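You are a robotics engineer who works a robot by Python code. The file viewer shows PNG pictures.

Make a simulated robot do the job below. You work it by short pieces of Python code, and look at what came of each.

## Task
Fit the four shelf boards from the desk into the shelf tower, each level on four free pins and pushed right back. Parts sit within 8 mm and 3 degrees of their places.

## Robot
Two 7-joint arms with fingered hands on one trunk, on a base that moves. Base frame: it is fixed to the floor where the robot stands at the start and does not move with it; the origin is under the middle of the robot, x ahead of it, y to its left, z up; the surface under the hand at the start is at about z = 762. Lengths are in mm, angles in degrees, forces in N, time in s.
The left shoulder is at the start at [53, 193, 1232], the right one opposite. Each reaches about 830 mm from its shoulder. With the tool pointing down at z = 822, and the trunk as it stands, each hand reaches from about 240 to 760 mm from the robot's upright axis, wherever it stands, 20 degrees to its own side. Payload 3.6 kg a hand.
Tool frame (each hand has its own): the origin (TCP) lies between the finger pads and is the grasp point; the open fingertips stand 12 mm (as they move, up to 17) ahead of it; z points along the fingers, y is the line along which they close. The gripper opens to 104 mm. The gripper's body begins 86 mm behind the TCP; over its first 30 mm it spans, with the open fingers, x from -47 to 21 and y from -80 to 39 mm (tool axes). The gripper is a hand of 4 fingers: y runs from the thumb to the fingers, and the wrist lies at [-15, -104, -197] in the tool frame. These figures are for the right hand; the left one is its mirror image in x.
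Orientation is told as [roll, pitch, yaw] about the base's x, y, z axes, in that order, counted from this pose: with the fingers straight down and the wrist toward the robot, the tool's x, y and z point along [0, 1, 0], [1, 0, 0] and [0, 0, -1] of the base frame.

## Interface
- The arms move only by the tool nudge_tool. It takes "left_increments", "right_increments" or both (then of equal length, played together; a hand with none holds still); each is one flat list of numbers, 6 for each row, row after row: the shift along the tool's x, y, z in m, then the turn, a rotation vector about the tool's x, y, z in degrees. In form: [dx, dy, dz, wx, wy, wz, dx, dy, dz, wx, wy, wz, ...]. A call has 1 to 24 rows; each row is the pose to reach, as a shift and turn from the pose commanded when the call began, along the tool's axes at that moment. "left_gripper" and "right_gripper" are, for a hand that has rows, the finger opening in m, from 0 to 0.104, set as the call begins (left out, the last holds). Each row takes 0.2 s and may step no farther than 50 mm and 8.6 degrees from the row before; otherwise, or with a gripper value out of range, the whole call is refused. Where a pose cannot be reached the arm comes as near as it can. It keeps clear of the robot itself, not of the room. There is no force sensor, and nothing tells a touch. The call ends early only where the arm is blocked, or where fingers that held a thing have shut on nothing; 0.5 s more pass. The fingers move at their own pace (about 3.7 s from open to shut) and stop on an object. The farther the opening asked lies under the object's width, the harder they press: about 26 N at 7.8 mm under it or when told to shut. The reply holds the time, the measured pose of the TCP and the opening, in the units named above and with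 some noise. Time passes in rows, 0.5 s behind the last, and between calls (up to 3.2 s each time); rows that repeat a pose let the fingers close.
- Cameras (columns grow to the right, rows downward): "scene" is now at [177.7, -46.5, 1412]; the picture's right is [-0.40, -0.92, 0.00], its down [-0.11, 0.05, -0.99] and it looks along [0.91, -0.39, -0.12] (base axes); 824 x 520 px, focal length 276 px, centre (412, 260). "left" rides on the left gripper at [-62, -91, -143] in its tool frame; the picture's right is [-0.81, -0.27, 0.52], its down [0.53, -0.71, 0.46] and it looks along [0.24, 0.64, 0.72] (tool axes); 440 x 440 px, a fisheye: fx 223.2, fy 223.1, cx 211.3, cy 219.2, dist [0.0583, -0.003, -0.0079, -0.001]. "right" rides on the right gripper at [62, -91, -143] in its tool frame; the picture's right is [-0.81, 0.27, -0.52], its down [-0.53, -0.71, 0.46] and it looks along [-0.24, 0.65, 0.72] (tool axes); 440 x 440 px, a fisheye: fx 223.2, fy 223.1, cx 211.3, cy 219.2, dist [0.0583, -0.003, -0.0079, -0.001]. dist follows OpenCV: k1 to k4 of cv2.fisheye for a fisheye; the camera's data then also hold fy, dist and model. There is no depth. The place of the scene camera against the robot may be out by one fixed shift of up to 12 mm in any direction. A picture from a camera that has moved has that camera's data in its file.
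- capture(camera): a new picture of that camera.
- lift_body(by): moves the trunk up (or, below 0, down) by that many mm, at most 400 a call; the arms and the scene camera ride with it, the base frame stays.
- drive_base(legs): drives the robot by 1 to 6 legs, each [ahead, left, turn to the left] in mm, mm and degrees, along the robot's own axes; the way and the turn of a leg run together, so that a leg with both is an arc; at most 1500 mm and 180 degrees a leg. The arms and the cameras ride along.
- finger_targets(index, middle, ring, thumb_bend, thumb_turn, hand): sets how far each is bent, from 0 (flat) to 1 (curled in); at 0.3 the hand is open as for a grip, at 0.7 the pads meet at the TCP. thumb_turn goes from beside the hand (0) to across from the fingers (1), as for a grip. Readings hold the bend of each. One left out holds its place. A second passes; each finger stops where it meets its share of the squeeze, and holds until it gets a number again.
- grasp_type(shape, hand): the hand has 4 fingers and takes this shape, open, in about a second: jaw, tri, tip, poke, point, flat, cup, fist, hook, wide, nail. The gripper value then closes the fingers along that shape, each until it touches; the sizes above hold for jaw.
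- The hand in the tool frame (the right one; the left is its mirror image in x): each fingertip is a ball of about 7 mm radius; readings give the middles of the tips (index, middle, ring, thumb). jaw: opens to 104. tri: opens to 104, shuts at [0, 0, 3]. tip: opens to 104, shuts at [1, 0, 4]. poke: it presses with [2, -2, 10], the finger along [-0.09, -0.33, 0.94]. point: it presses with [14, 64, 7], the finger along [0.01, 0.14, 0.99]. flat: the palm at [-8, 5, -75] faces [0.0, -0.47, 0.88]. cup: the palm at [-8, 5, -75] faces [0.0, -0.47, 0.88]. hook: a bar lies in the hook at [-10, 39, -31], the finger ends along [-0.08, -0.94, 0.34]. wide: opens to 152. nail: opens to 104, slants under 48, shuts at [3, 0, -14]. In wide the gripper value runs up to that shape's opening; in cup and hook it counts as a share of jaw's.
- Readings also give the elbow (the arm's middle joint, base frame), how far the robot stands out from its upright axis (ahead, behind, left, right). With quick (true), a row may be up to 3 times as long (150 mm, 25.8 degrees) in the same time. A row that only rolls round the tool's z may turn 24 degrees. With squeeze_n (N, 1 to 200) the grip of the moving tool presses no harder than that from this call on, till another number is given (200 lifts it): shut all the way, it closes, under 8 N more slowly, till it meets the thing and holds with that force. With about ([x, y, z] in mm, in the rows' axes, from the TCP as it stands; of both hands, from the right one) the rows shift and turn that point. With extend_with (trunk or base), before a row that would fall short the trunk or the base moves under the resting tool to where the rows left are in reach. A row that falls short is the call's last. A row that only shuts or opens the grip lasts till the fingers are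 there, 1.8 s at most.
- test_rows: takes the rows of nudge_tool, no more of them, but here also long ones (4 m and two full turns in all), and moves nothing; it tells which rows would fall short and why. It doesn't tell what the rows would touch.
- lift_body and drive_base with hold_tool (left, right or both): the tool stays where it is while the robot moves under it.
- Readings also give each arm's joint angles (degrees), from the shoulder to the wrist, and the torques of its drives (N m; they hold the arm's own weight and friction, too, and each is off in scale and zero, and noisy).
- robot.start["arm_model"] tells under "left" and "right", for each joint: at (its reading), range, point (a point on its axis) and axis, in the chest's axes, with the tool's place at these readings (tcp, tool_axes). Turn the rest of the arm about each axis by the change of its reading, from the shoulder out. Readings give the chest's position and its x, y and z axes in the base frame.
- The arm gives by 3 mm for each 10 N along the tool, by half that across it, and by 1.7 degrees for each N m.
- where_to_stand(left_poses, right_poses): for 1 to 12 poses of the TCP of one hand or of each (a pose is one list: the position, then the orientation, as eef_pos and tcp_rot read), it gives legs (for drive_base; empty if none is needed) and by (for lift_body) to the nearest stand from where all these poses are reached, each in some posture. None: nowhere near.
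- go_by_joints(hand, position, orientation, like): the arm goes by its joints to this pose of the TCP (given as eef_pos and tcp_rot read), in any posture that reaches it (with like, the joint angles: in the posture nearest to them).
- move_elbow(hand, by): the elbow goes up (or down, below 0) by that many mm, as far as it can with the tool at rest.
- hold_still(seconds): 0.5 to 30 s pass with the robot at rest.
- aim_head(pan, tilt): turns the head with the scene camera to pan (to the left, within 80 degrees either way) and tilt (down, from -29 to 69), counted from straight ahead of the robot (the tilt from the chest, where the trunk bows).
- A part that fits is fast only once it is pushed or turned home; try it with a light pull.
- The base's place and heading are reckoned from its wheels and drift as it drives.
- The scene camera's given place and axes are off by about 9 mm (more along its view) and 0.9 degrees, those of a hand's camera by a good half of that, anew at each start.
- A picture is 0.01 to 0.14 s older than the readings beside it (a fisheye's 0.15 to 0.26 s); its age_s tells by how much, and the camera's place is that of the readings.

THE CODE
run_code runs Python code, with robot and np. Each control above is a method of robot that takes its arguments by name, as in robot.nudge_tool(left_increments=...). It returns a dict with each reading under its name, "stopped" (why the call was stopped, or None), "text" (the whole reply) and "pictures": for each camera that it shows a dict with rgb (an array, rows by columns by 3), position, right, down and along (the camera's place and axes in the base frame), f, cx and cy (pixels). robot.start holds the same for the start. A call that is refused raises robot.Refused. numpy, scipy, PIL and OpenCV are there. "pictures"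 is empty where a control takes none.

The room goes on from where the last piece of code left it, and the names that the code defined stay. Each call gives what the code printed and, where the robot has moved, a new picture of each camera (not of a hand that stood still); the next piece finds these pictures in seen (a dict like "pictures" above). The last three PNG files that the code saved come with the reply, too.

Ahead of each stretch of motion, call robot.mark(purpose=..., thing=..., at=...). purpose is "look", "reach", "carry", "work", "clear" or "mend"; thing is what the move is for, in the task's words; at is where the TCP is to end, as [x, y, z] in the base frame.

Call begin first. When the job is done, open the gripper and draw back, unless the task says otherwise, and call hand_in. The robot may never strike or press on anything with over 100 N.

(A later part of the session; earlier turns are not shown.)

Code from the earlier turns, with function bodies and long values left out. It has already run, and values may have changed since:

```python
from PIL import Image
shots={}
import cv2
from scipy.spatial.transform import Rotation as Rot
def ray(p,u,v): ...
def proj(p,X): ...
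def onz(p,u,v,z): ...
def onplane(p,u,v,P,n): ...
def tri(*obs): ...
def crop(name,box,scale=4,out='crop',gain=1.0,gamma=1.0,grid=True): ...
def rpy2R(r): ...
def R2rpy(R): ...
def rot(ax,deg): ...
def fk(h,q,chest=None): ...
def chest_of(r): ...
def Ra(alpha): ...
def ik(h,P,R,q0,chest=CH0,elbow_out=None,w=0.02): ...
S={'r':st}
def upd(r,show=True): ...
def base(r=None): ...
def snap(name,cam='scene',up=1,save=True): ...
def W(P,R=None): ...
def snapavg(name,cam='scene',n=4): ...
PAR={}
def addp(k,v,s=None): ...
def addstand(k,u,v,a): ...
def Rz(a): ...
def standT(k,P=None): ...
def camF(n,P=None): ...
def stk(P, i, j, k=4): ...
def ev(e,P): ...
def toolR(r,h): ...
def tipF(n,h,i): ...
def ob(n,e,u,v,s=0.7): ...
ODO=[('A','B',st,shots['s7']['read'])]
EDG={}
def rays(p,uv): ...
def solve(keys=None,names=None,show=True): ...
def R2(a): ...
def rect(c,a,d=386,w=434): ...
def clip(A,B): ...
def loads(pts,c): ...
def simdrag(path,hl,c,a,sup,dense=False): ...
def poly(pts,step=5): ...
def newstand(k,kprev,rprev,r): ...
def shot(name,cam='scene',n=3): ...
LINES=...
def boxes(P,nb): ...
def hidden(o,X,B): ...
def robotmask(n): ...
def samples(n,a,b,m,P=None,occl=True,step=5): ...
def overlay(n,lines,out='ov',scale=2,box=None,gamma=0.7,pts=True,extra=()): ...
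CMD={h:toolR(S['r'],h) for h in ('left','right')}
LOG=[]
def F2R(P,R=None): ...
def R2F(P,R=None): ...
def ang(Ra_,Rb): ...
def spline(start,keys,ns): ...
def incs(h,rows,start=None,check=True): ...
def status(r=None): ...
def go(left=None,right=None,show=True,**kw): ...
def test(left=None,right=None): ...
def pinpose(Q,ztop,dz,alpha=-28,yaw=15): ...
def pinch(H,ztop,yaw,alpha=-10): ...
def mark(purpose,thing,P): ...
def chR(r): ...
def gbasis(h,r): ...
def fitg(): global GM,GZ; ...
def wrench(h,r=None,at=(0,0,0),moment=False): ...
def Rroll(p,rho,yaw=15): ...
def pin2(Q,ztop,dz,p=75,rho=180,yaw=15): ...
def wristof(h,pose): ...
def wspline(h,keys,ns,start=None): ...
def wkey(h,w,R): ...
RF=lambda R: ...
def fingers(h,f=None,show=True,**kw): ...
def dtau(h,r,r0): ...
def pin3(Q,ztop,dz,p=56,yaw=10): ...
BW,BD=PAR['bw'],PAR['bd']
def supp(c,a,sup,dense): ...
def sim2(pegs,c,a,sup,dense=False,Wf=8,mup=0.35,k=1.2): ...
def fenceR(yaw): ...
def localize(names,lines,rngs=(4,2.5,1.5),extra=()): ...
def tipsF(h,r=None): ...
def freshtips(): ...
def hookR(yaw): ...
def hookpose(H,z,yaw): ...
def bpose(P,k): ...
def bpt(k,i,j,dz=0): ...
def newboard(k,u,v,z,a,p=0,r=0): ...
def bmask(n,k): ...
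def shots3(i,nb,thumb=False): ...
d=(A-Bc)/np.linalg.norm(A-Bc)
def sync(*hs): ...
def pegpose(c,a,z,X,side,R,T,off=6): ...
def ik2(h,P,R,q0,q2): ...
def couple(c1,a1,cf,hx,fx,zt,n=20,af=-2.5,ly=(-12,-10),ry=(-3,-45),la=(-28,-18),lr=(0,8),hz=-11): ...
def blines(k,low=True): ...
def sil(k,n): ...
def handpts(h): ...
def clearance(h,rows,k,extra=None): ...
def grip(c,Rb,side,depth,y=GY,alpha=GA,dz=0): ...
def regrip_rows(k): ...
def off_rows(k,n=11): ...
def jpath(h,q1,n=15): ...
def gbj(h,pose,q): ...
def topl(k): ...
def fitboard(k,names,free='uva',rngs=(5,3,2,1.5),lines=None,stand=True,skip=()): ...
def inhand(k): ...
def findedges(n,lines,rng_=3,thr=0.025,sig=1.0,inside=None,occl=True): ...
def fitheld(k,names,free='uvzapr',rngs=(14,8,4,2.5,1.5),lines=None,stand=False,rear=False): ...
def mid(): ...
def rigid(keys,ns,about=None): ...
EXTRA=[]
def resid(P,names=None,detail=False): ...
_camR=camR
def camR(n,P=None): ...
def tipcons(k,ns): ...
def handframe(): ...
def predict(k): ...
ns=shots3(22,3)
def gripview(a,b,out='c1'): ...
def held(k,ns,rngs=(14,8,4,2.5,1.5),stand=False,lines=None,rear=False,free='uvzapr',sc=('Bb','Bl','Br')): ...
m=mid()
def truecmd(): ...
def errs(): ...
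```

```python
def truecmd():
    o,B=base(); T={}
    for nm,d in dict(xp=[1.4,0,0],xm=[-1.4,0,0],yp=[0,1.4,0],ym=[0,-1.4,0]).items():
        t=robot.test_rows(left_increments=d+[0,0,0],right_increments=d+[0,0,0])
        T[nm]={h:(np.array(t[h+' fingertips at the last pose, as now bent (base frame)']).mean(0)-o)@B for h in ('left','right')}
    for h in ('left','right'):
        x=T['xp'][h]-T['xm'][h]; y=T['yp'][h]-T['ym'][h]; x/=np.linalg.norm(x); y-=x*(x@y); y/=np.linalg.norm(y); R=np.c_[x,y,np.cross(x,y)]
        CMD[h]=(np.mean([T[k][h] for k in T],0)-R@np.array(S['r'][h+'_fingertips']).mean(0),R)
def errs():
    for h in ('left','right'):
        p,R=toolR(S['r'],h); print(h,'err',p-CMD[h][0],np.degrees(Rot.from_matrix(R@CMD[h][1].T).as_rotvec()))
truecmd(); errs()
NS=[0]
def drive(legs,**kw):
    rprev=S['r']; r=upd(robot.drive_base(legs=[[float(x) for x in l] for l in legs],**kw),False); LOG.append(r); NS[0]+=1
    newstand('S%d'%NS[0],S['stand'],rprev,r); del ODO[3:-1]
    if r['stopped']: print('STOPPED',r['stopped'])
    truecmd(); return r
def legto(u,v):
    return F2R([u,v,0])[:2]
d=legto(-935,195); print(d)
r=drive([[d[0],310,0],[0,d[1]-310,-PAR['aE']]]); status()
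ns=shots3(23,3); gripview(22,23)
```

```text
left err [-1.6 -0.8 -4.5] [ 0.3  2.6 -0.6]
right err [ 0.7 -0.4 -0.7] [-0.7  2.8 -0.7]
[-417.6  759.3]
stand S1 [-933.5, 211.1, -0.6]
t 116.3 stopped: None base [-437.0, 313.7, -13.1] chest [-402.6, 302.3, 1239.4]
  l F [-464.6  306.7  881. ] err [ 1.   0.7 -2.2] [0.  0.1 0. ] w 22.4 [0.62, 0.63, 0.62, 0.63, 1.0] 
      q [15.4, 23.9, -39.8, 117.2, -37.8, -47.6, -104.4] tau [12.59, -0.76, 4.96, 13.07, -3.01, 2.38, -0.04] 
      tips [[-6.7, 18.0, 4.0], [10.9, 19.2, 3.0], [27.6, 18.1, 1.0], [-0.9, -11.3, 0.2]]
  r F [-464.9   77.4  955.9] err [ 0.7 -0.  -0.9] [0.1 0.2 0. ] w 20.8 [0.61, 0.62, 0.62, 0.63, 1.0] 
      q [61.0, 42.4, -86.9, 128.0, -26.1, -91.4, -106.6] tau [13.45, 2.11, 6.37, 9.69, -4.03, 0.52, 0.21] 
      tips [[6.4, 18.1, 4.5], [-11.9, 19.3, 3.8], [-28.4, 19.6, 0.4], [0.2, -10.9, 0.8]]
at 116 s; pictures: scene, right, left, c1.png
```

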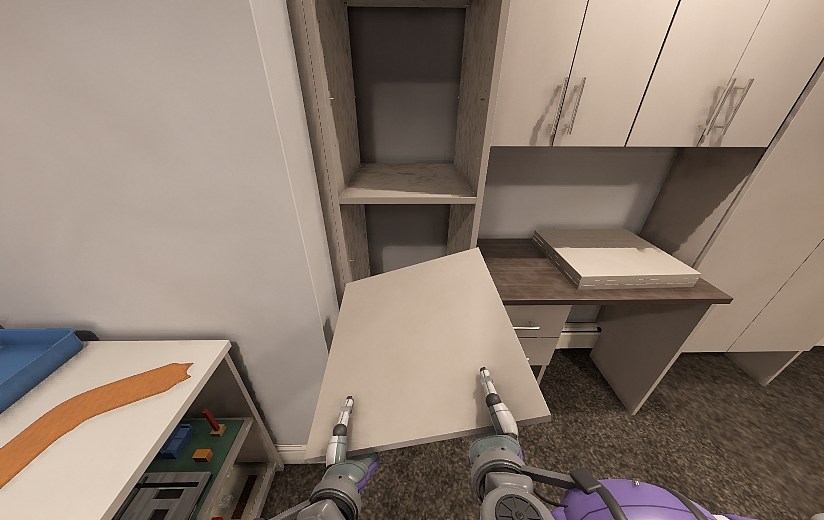

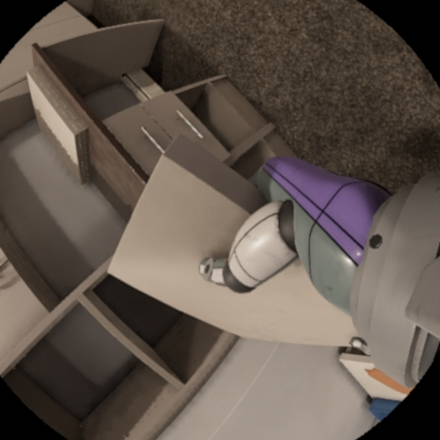

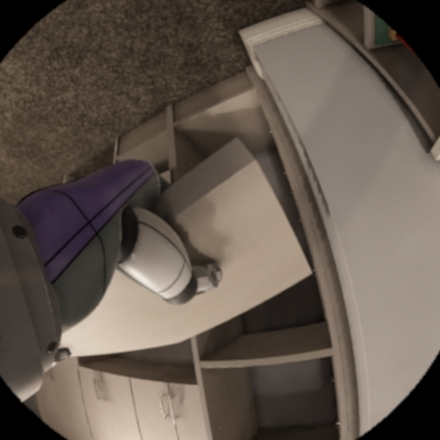

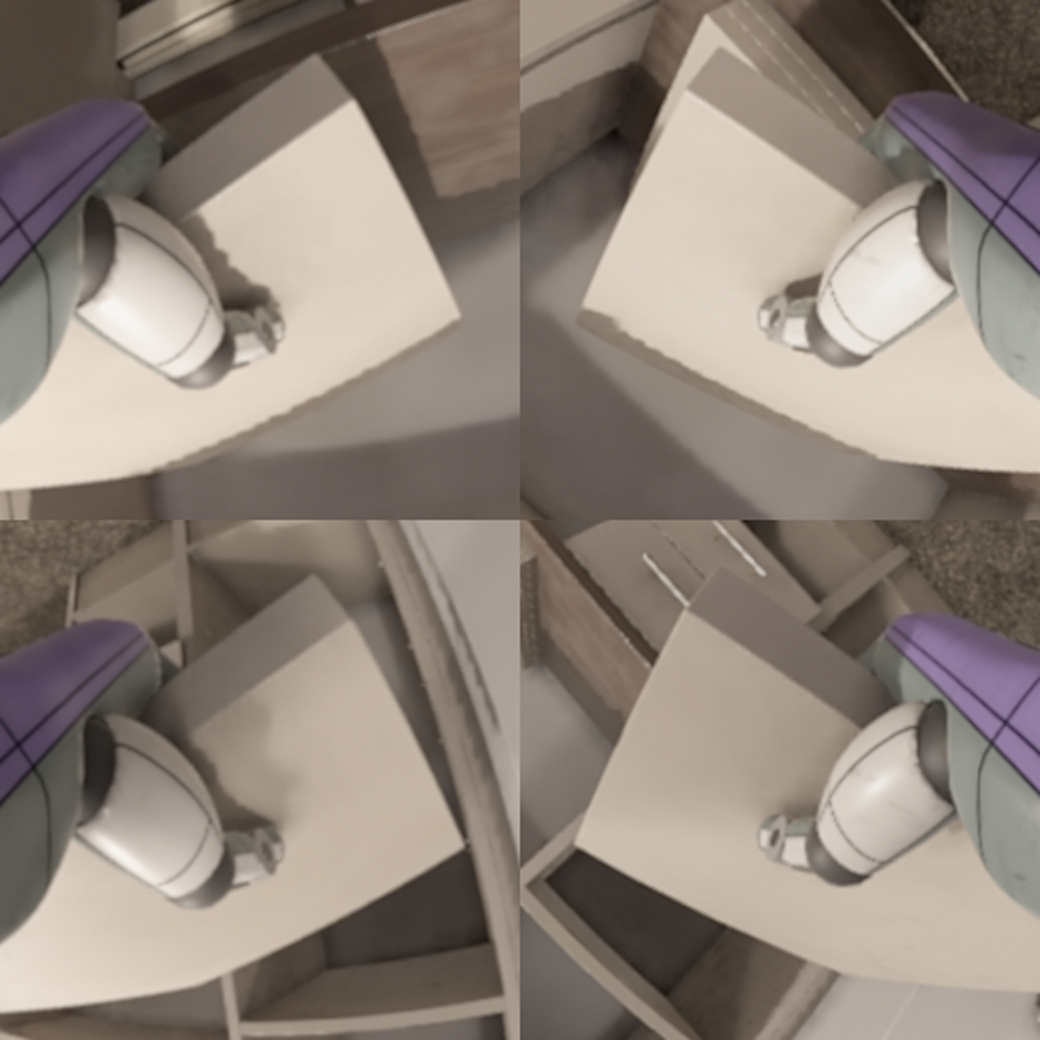

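```python
predict('b8'); held('b8',ns,stand=True,rear=True)
print([d for d in resid(PAR,ns,True) if d[0]=='odo'][-1])
PINS=lambda z:[ev(e%z,PAR) for e in ('pf,W-pl/2,%s','pf,pl/2,%s','pb,W-pl/2,%s','pb,pl/2,%s')]
overlay('s23',{**LINES,**blines('b8')},'c1',4,(290,40,570,330),pts=False,extra=PINS('p4')+PINS('p3'))
```

```text
{'uS1': -933.09, 'vS1': 204.58, 'aS1': -1.01, 'b8u': -323.69, 'b8v': 187.17, 'b8z': 932.34, 'b8a': 1.21, 'b8p': -4.27, 'b8r': -18.39} nuis [-1.2  2.  -4.2  0.  -0.   0.4  2.8  0.4 -1.8 -0.2  0.1  0.5]
  left TCP in board [ 76.3 123.4  -6.5] alpha 8.7
  right TCP in board [  79.3 -120.1   -6. ] alpha 8.4
('odo', 'ES1', array([ 0.4, -6.5, -0.4]))
at 116 s; pictures: c1.png
```

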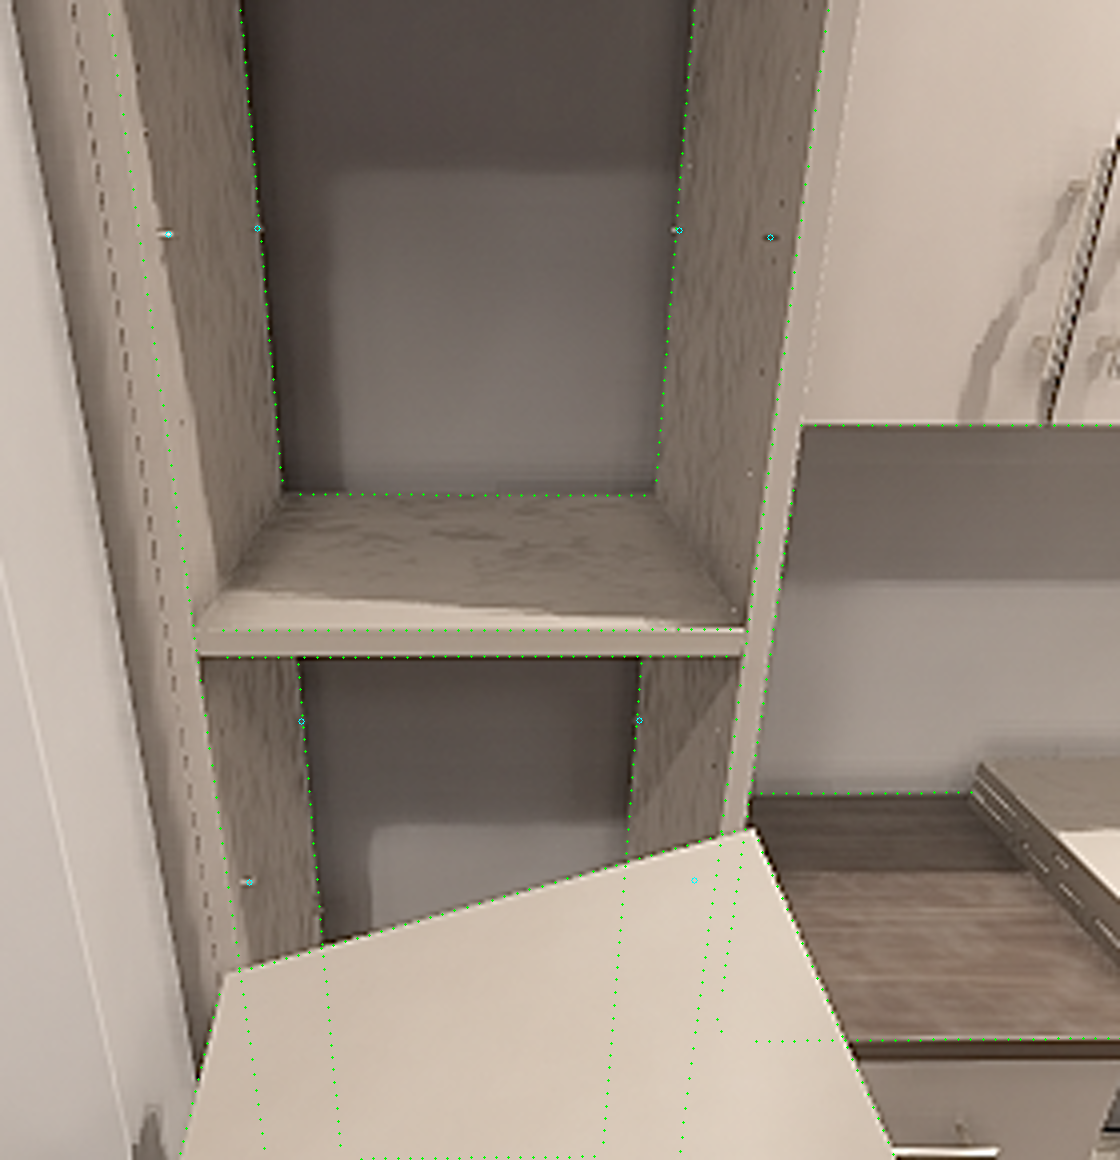

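```python
def Rb_(a,p,r): return Rz(a)@rot('y',p)@rot('x',r)
def bmid(k): c,R=bpose(PAR,k); return c-R[:,2]*PAR['tb']/2,R
def boardrows(cur,keys,ns):
    "cur: measured (mid-thickness centre, R) in F; keys: (u,v,z,a,p,r)"
    c0,R0_=F2R(*cur); rows=spline((c0,R0_),[F2R(k[:3],Rb_(*k[3:])) for k in keys],ns)
    return [[(c+R@R0_.T@(CMD[h][0]-c0),R@R0_.T@CMD[h][1]) for c,R in rows] for h in ('left','right')]
def bnow():
    predict('bx'); return bmid('bx')
def lift(by,**kw):
    r=upd(robot.lift_body(by=float(by),**kw),False); LOG.append(r)
    if r['stopped']: print('STOPPED',r['stopped'])
    truecmd(); print('trunk',r['trunk travel left (down, up)'],'chest',chR(r)[0],'pitch',np.degrees(np.arcsin(-chR(r)[1][2,0])).round(1),'out',r['stands out']); return r
VC=PAR['W']/2
r=lift(76); errs()
L,Rr=boardrows(bnow(),[(-272,VC,1200,0.5,-4,-18),(-256,VC,1452,0,-3,-18)],[7,8])
t=robot.test_rows(left_increments=incs('left',L),right_increments=incs('right',Rr)); print(t['text'][:300])
if 'every row' in t['text']:
    r=go(L,Rr)
    r=upd(robot.aim_head(pan=0,tilt=12),False)
    ns=shots3(24,3); predict('b9'); print({c:round(PAR['b9'+c],1) for c in 'uvzapr'}); held('b9',ns,stand=True,rear=True)
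    gripview(23,24)
```

```text
trunk [-535.0, 1.0] chest [ -15.7   -4.  1314.3] pitch 7.2 out [490.0, 260.0, 394.0, 433.0]
left err [-1.8  0.4 -6.2] [ 0.5  2.9 -0.3]
right err [ 2.1 -0.3 -5. ] [-1.   2.6 -0.9]
every row is in reach
left fingertips at the last pose, as now bent (base frame): [[121.0, 304.0, 1402.0], [115.0, 288.0, 1407.0], [110.0, 273.0, 1412.0], [112.0, 309.0, 1430.0]]
right fingertips at the last pose, as now bent (base frame): [[63.0, 74.0, 1476.0], [66.0, 87.0, 1472.0], [66.0, 102.0, 1
t 121.3 stopped: None base [-437.0, 314.0, -13.1] chest [-453.7, 313.7, 1314.2]
  l F [-392.6  309.6 1417.9] err [ 0.9 -0.8 -2.2] [ 0.3  2.2 -0.6] w 23.2 [0.62, 0.63, 0.62, 0.63, 1.0] 
      q [78.0, 18.9, -29.4, 116.3, 25.9, -105.2, -127.4] tau [22.94, -0.43, 7.1, 4.06, -2.35, 4.22, -0.1] 
      tips [[-7.7, 17.6, 2.6], [10.4, 17.6, 2.0], [26.4, 18.7, 0.6], [-0.9, -11.3, 0.2]]
  r F [-399.    81.  1490.4] err [ 3.4 -0.7 -1.8] [-0.4  2.5 -0.3] w 20.3 [0.61, 0.62, 0.62, 0.63, 1.0] 
      q [106.4, 26.2, -55.5, 105.4, 37.9, -108.6, -138.9] tau [21.12, -4.1, 7.4, 3.26, -2.44, 2.97, 0.07] 
      tips [[9.2, 18.2, 3.8], [-10.1, 17.9, 3.2], [-28.1, 18.6, -0.4], [1.3, -12.0, 1.6]]
{'u': -254.4, 'v': 198.7, 'z': 1465.5, 'a': 0.2, 'p': -3.2, 'r': -18.1}
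{'uS1': -933.58, 'vS1': 202.97, 'aS1': -0.91, 'b9u': -257.28, 'b9v': 197.92, 'b9z': 1468.55, 'b9a': -0.28, 'b9p': -3.29, 'b9r': -17.78} nuis [-0.2  2.6 -0.4  0.2 -0.3  0.1  0.7  0.9  0.2  0.1 -0.1  0.2]
  left TCP in board [ 78.4 122.2  -6.6] alpha 8.9
  right TCP in board [  80.9 -120.3   -6.3] alpha 8.5
at 122 s; pictures: scene, right, left, c1.png
```

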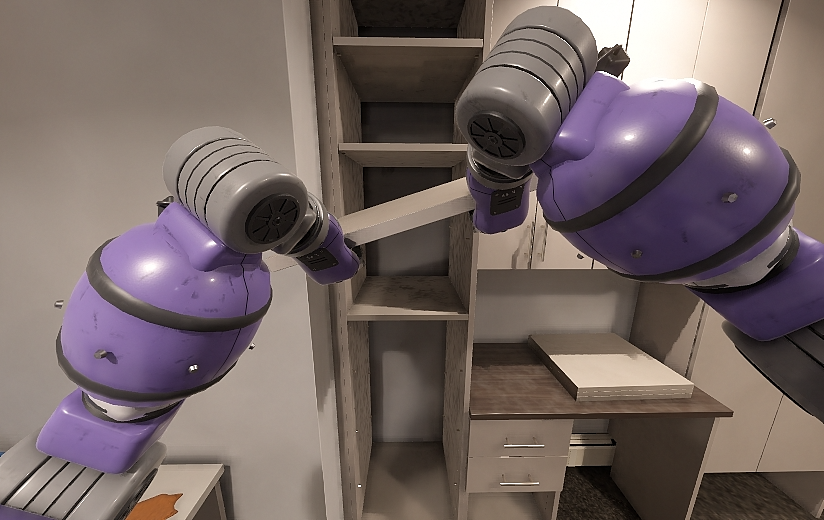

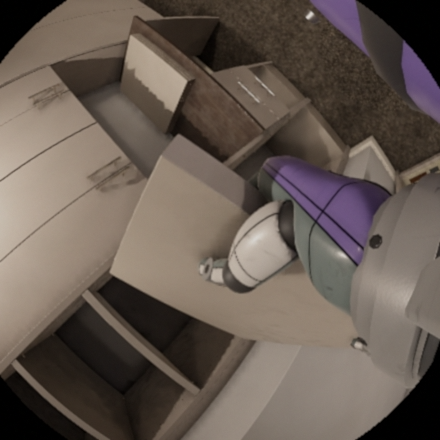

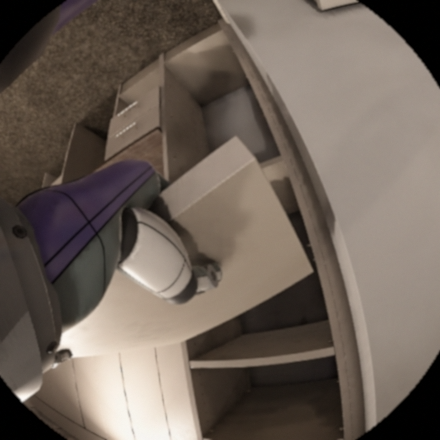

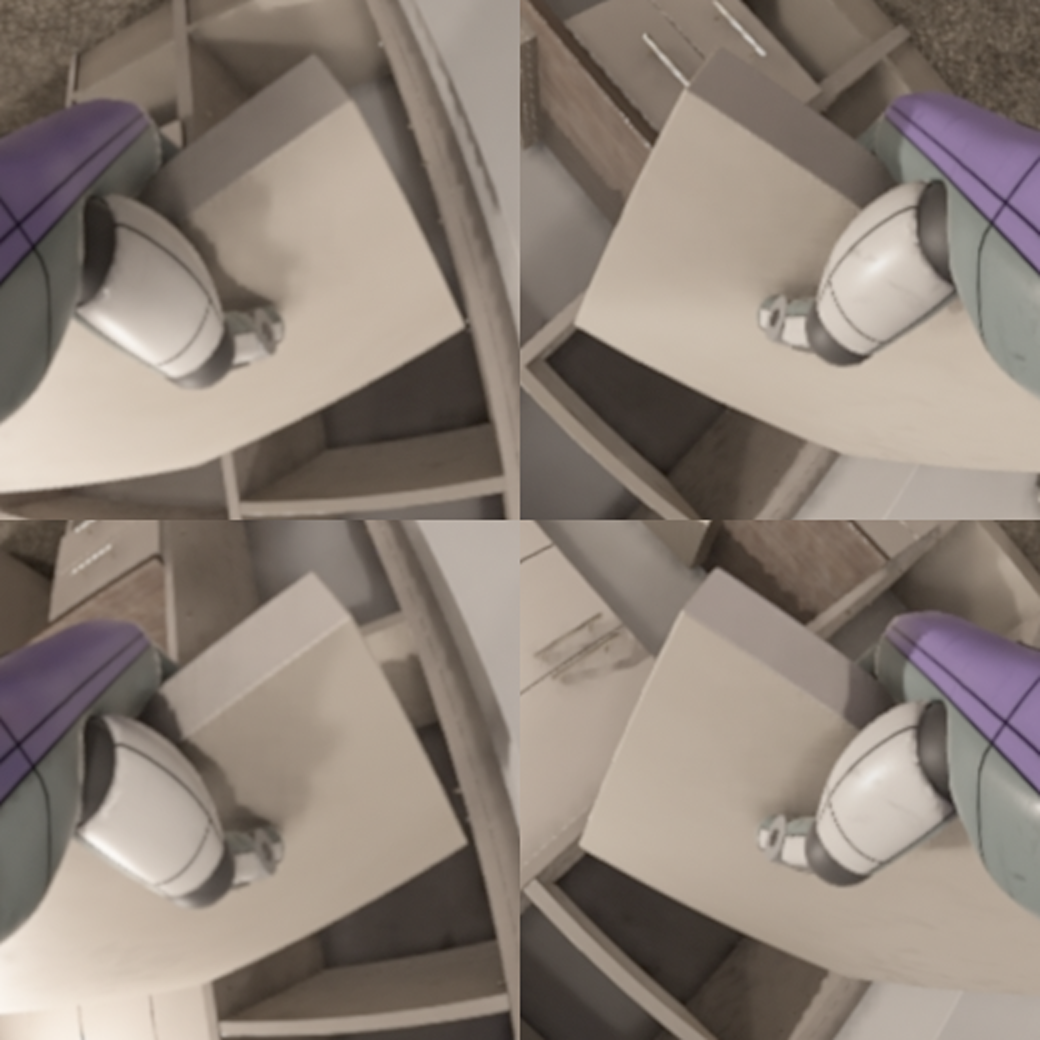

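```python
for r_ in LOG[-4:]: print([round(np.degrees(np.arcsin(toolR(r_,h)[1][2,2])),1) for h in ('left','right')],[toolR(r_,h)[0] for h in ('left','right')])
def gaps(k):
    o=[]
    for i,nm in ((1,'rear'),(-1,'front')):
        l=[bpt(k,i,1,d)(PAR) for d in (0,1)]; r_=[bpt(k,i,-1,d)(PAR) for d in (0,1)]
        print(' %s: u %.1f/%.1f  gap left %.1f right %.1f  underside z %.1f/%.1f'%(nm,l[1][0],r_[1][0],PAR['W']-max(p[1] for p in l),min(p[1] for p in r_),l[1][2],r_[1][2]))
gaps('b9')
def ovh(i,k,lines=None,g=0.6):
    ln={**(lines or LINES),**blines(k)}
    overlay('l%s'%i,ln,'c1',5,(220,170,400,400),gamma=g,pts=False,extra=sum([PINS(p) for p in ('p1','p2','p3','p4')],[]));overlay('r%s'%i,ln,'c2',5,(20,170,200,400),gamma=g,pts=False,extra=sum([PINS(p) for p in ('p1','p2','p3','p4')],[]))
ovh(24,'b9')
overlay('s24',LINES,'c3',5,(320,280,500,520),gamma=0.5,pts=False,extra=PINS('p3')+PINS('p2')+PINS('p1'))
```

```text
[np.float64(12.7), np.float64(12.2)] [array([466.8, 100.6, 881.7]), array([ 469.7, -127.3,  956. ])]
[np.float64(12.7), np.float64(12.3)] [array([467.8, 100.9, 881. ]), array([ 470. , -128.4,  955.9])]
[np.float64(9.9), np.float64(9.7)] [array([465.1, 100.1, 952.7]), array([ 471.8, -128.8, 1027.7])]
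[np.float64(12.2), np.float64(11.5)] [array([ 538.6,  114.5, 1417.9]), array([ 536.2, -114.1, 1490.4])]
 rear: u -33.6/-42.2  gap left 8.5 right 6.6  underside z 1403.4/1521.4
 front: u -470.2/-478.9  gap left 6.4 right 8.7  underside z 1378.3/1496.3
at 122 s; pictures: c1.png, c2.png, c3.png
```

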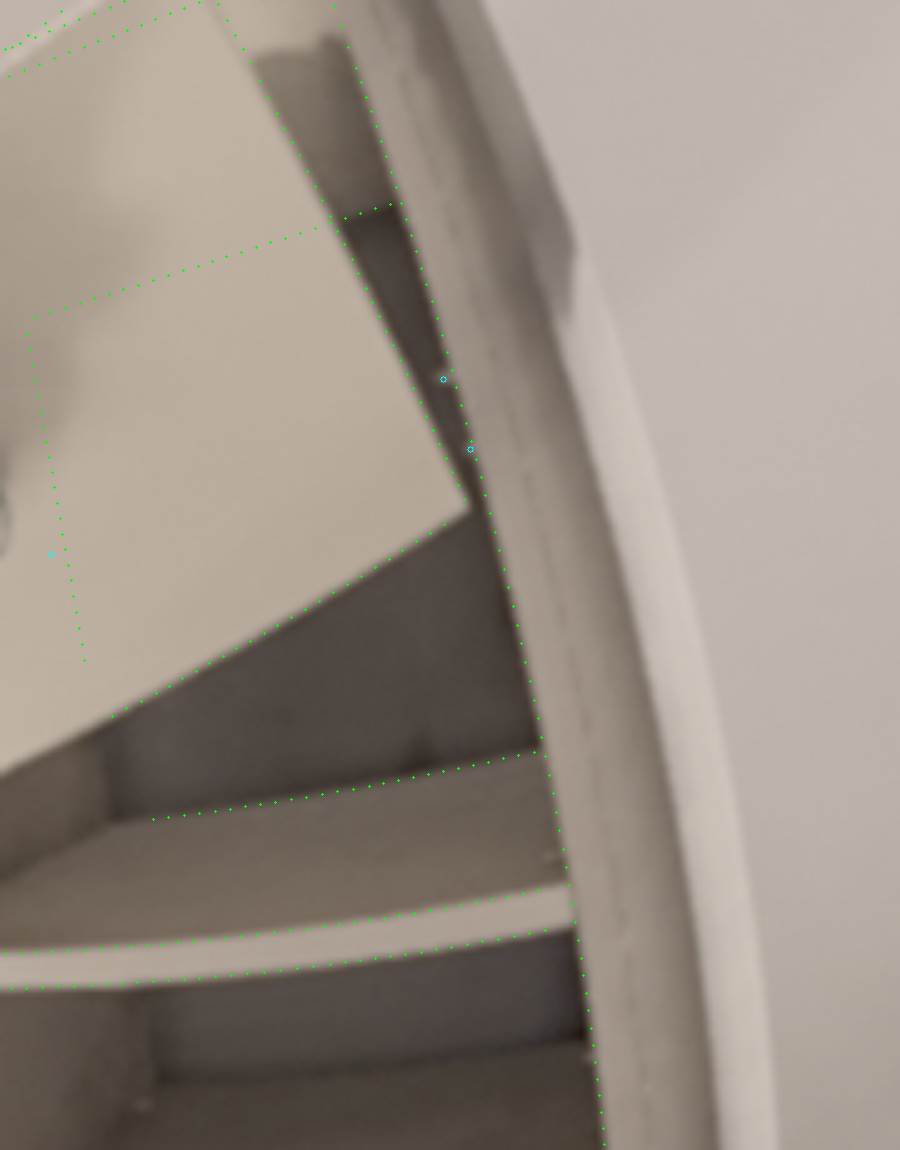

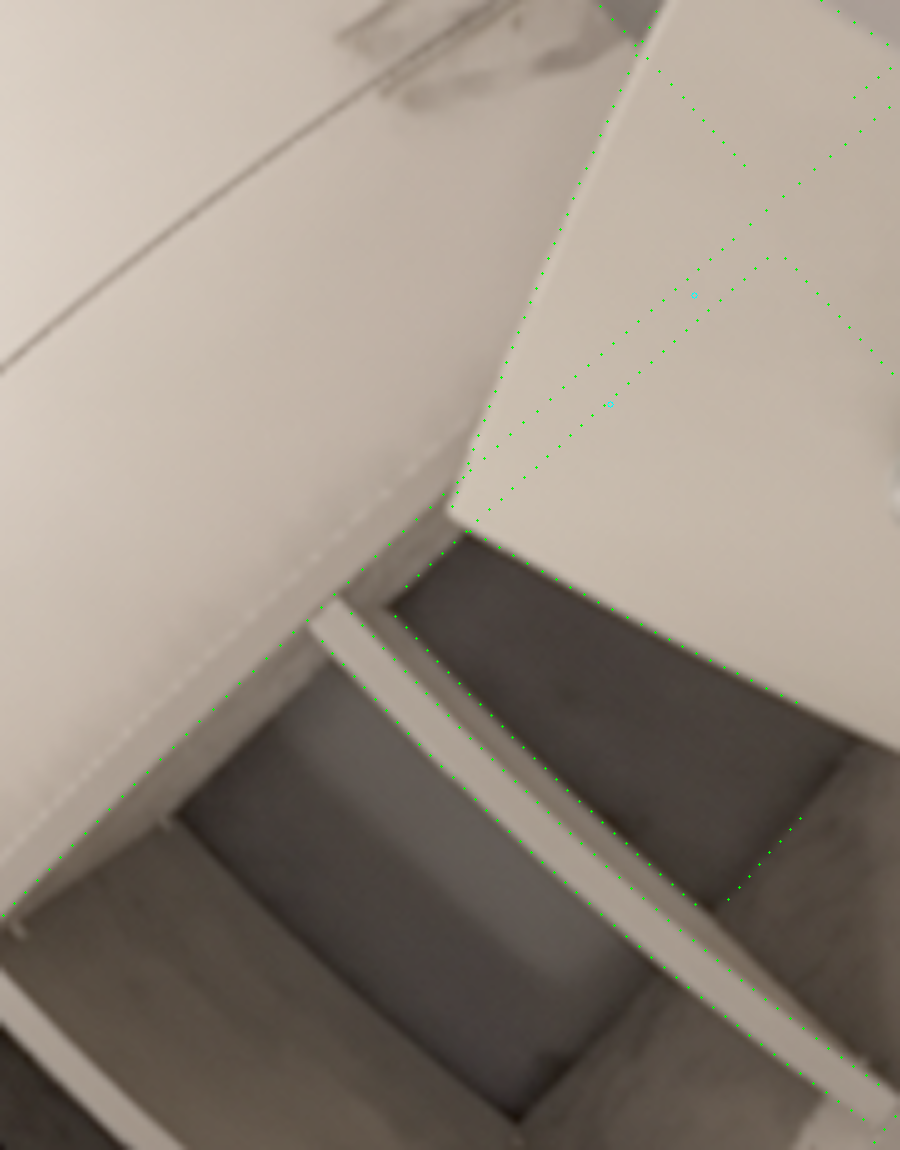

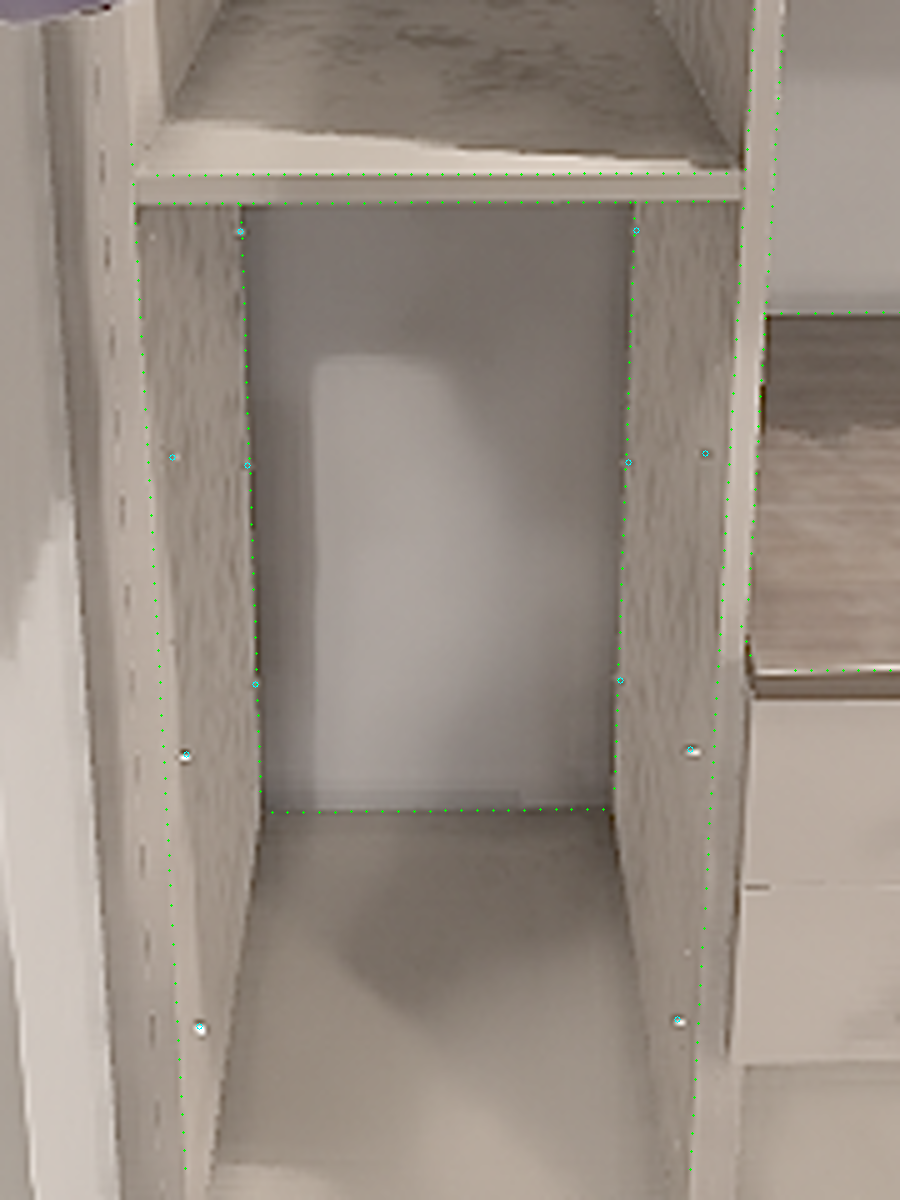

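```python
def ok(L,Rr):
    t=robot.test_rows(left_increments=incs('left',L),right_increments=incs('right',Rr))
    if 'every row' not in t['text']: print(t['text'][:500]); return False
    return True
for du in (250,235,220,200):
    L,Rr=boardrows(bmid('b9'),[(-232,VC+0.5,1458,0,-3,-18.5),(-200,VC+0.5,1458,0,-3,-18.5),(-257+du,VC,1456,0,-2.5,-18.5)],[2,2,7])
    if ok(L,Rr): break
print(du)
r=go(L,Rr)
ns=shots3(25,3); predict('b10'); held('b10',ns,stand=True,rear=True,rngs=(5,3,2,1.5)); gaps('b10'); ovh(25,'b10')
```

```text
right hand would fall short: row 11 (row 11: the arm is stretched; short by 18.0 mm and 0.0 degrees; no clear posture reaches the last pose from here; it does with the base 100.0 mm ahead and 0.0 to the left; with extend_with the robot looks for a place from which the rows are in reach)
left fingertips at the last pose, as now bent (base frame): [[363.0, 251.0, 1399.0], [358.0, 235.0, 1404.0], [353.0, 220.0, 1409.0], [355.0, 256.0, 1428.0]]
right fingertips at the last pose, as now bent (base fr
right hand would fall short: row 11 (row 11: the arm is stretched; short by 3.0 mm and 0.0 degrees; the last pose is in reach with the trunk moved by -50.0 mm; with extend_with the robot looks for a place from which the rows are in reach)
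left fingertips at the last pose, as now bent (base frame): [[348.0, 254.0, 1399.0], [343.0, 238.0, 1404.0], [339.0, 223.0, 1409.0], [340.0, 259.0, 1428.0]]
right fingertips at the last pose, as now bent (base frame): [[293.0, 21.0, 1478.0], [295.0, 36.0, 1472.
220
t 125.1 stopped: None base [-436.9, 314.0, -13.1] chest [-450.9, 314.0, 1315.3]
  l F [-174.1  307.9 1412.2] err [ 1.4 -0.8 -5.2] [ 0.3  1.8 -0.8] w 23.6 [0.62, 0.63, 0.62, 0.63, 1.0] 
      q [94.0, 8.3, -36.6, 52.1, 28.2, -63.0, -144.1] tau [29.48, 0.88, 6.19, 8.74, -1.62, 4.81, 0.04] 
      tips [[-3.6, 19.2, 3.0], [10.4, 17.7, 2.5], [28.4, 18.4, 0.9], [-0.5, -11.2, 1.8]]
  r F [-179.4   81.8 1490.9] err [ 2.4  1.  -1.6] [-0.7  2.3 -1.1] w 20.6 [0.61, 0.61, 0.62, 0.64, 1.0] 
      q [114.2, -0.8, -60.3, 26.7, 33.1, -63.2, -164.3] tau [28.92, 0.92, 3.02, 8.24, -1.48, 3.25, 0.22] 
      tips [[4.8, 17.8, 3.7], [-10.7, 19.2, 2.4], [-28.2, 19.1, -1.4], [0.0, -11.6, 1.2]]
{'uS1': -933.34, 'vS1': 202.81, 'aS1': -0.89, 'b10u': -37.51, 'b10v': 198.35, 'b10z': 1464.23, 'b10a': -0.56, 'b10p': -2.63, 'b10r': -19.11} nuis [ 2.5  3.1  0.7  0.1 -0.   0.1 -0.2  0.8  1.2  0.1 -0.1  0.1]
  left TCP in board [ 81.6 119.9  -6.2] alpha 9.4
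  right TCP in board [  79.5 -121.8   -5.9] alpha 8.6
 rear: u 186.4/177.0  gap left 10.6 right 7.0  underside z 1392.4/1519.0
 front: u -250.5/-259.8  gap left 6.3 right 11.2  underside z 1372.3/1498.9
at 125 s; pictures: scene, right, left, c1.png, c2.png
```

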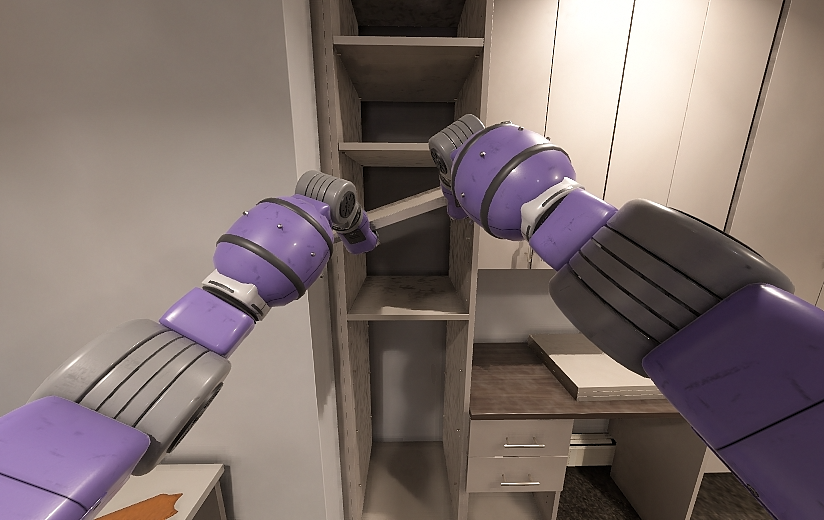

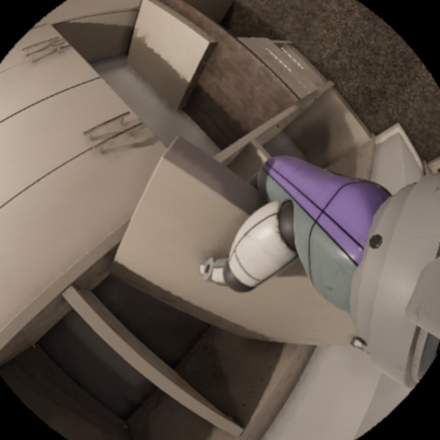

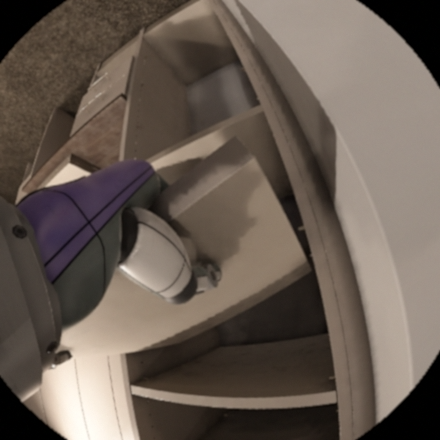

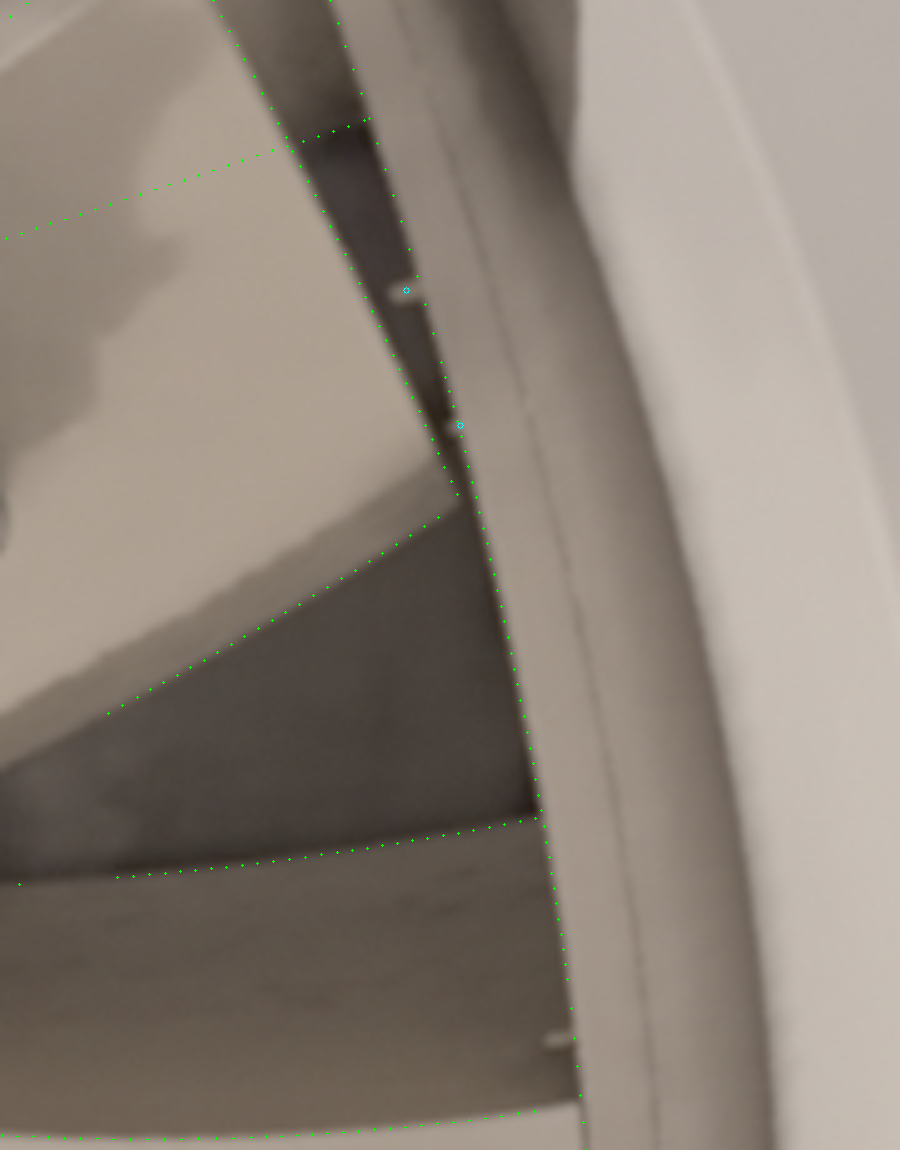

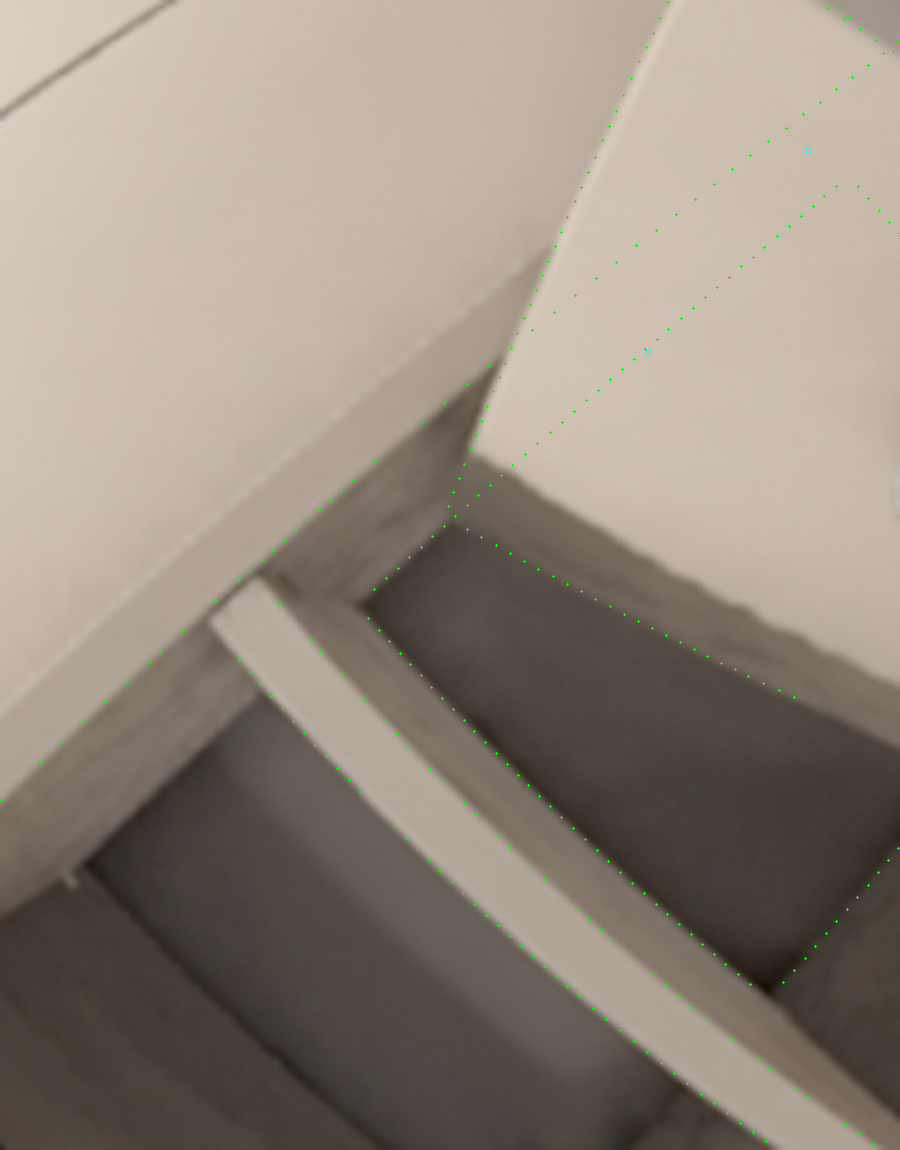

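```python
def meas(): return {h:toolR(S['r'],h) for h in ('left','right')}
def sagnow():
    m=meas(); return {h:(CMD[h][0]-m[h][0],CMD[h][1]@m[h][1].T) for h in m}
SAG=sagnow()
r=drive([[232,2,0.5]],hold_tool='both'); status()
ns=shots3(26,3); predict('b11'); print({c:round(PAR['b11'+c],1) for c in 'uvzapr'}); held('b11',ns,stand=True,rear=True,rngs=(5,3,2,1.5)); gaps('b11'); ovh(26,'b11')
```

```text
stand S2 [-700.2, 201.7, -0.1]
t 130.5 stopped: None base [-209.3, 263.6, -12.3] chest [-222.0, 263.9, 1315.2]
  l F [-170.6  310.2 1414.1] err [ 2.1 -0.4 -1.2] [0.  0.1 0. ] w 23.6 [0.61, 0.62, 0.62, 0.63, 1.0] 
      q [79.8, 22.5, -32.9, 119.0, 30.0, -104.8, -121.7] tau [21.87, -0.02, 8.01, 3.45, -3.18, 3.86, 0.06] 
      tips [[-3.6, 19.2, 3.0], [10.4, 17.7, 2.5], [28.4, 18.4, 0.9], [-0.5, -11.2, 1.8]]
  r F [-173.2   84.4 1493. ] err [3.2 0.8 0.2] [ 0.1  0.1 -0.1] w 20.5 [0.61, 0.61, 0.62, 0.64, 1.0] 
      q [107.4, 26.6, -55.4, 107.5, 39.2, -111.5, -138.4] tau [20.46, -1.48, 7.65, 2.47, -2.56, 2.41, 0.11] 
      tips [[6.2, 17.5, 3.7], [-10.7, 19.2, 2.4], [-26.9, 19.1, -0.4], [0.0, -11.6, 1.2]]
{'u': -33.0, 'v': 202.4, 'z': 1466.2, 'a': 0.1, 'p': -2.6, 'r': -19.2}
{'uS2': -701.01, 'vS2': 202.81, 'aS2': -0.21, 'b11u': -33.15, 'b11v': 200.54, 'b11z': 1465.81, 'b11a': -0.24, 'b11p': -2.72, 'b11r': -19.19} nuis [ 2.3  2.3  0.3  0.2 -0.  -0.  -0.3  1.1  0.5  0.1 -0.   0.2]
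  left TCP in board [ 80.2 120.   -5.8] alpha 9.5
  right TCP in board [  79.3 -120.5   -5.5] alpha 8.6
 rear: u 189.9/182.3  gap left 7.3 right 10.4  underside z 1394.1/1521.2
 front: u -246.9/-254.5  gap left 5.4 right 12.3  underside z 1373.3/1500.4
at 131 s; pictures: scene, right, left, c1.png, c2.png
```

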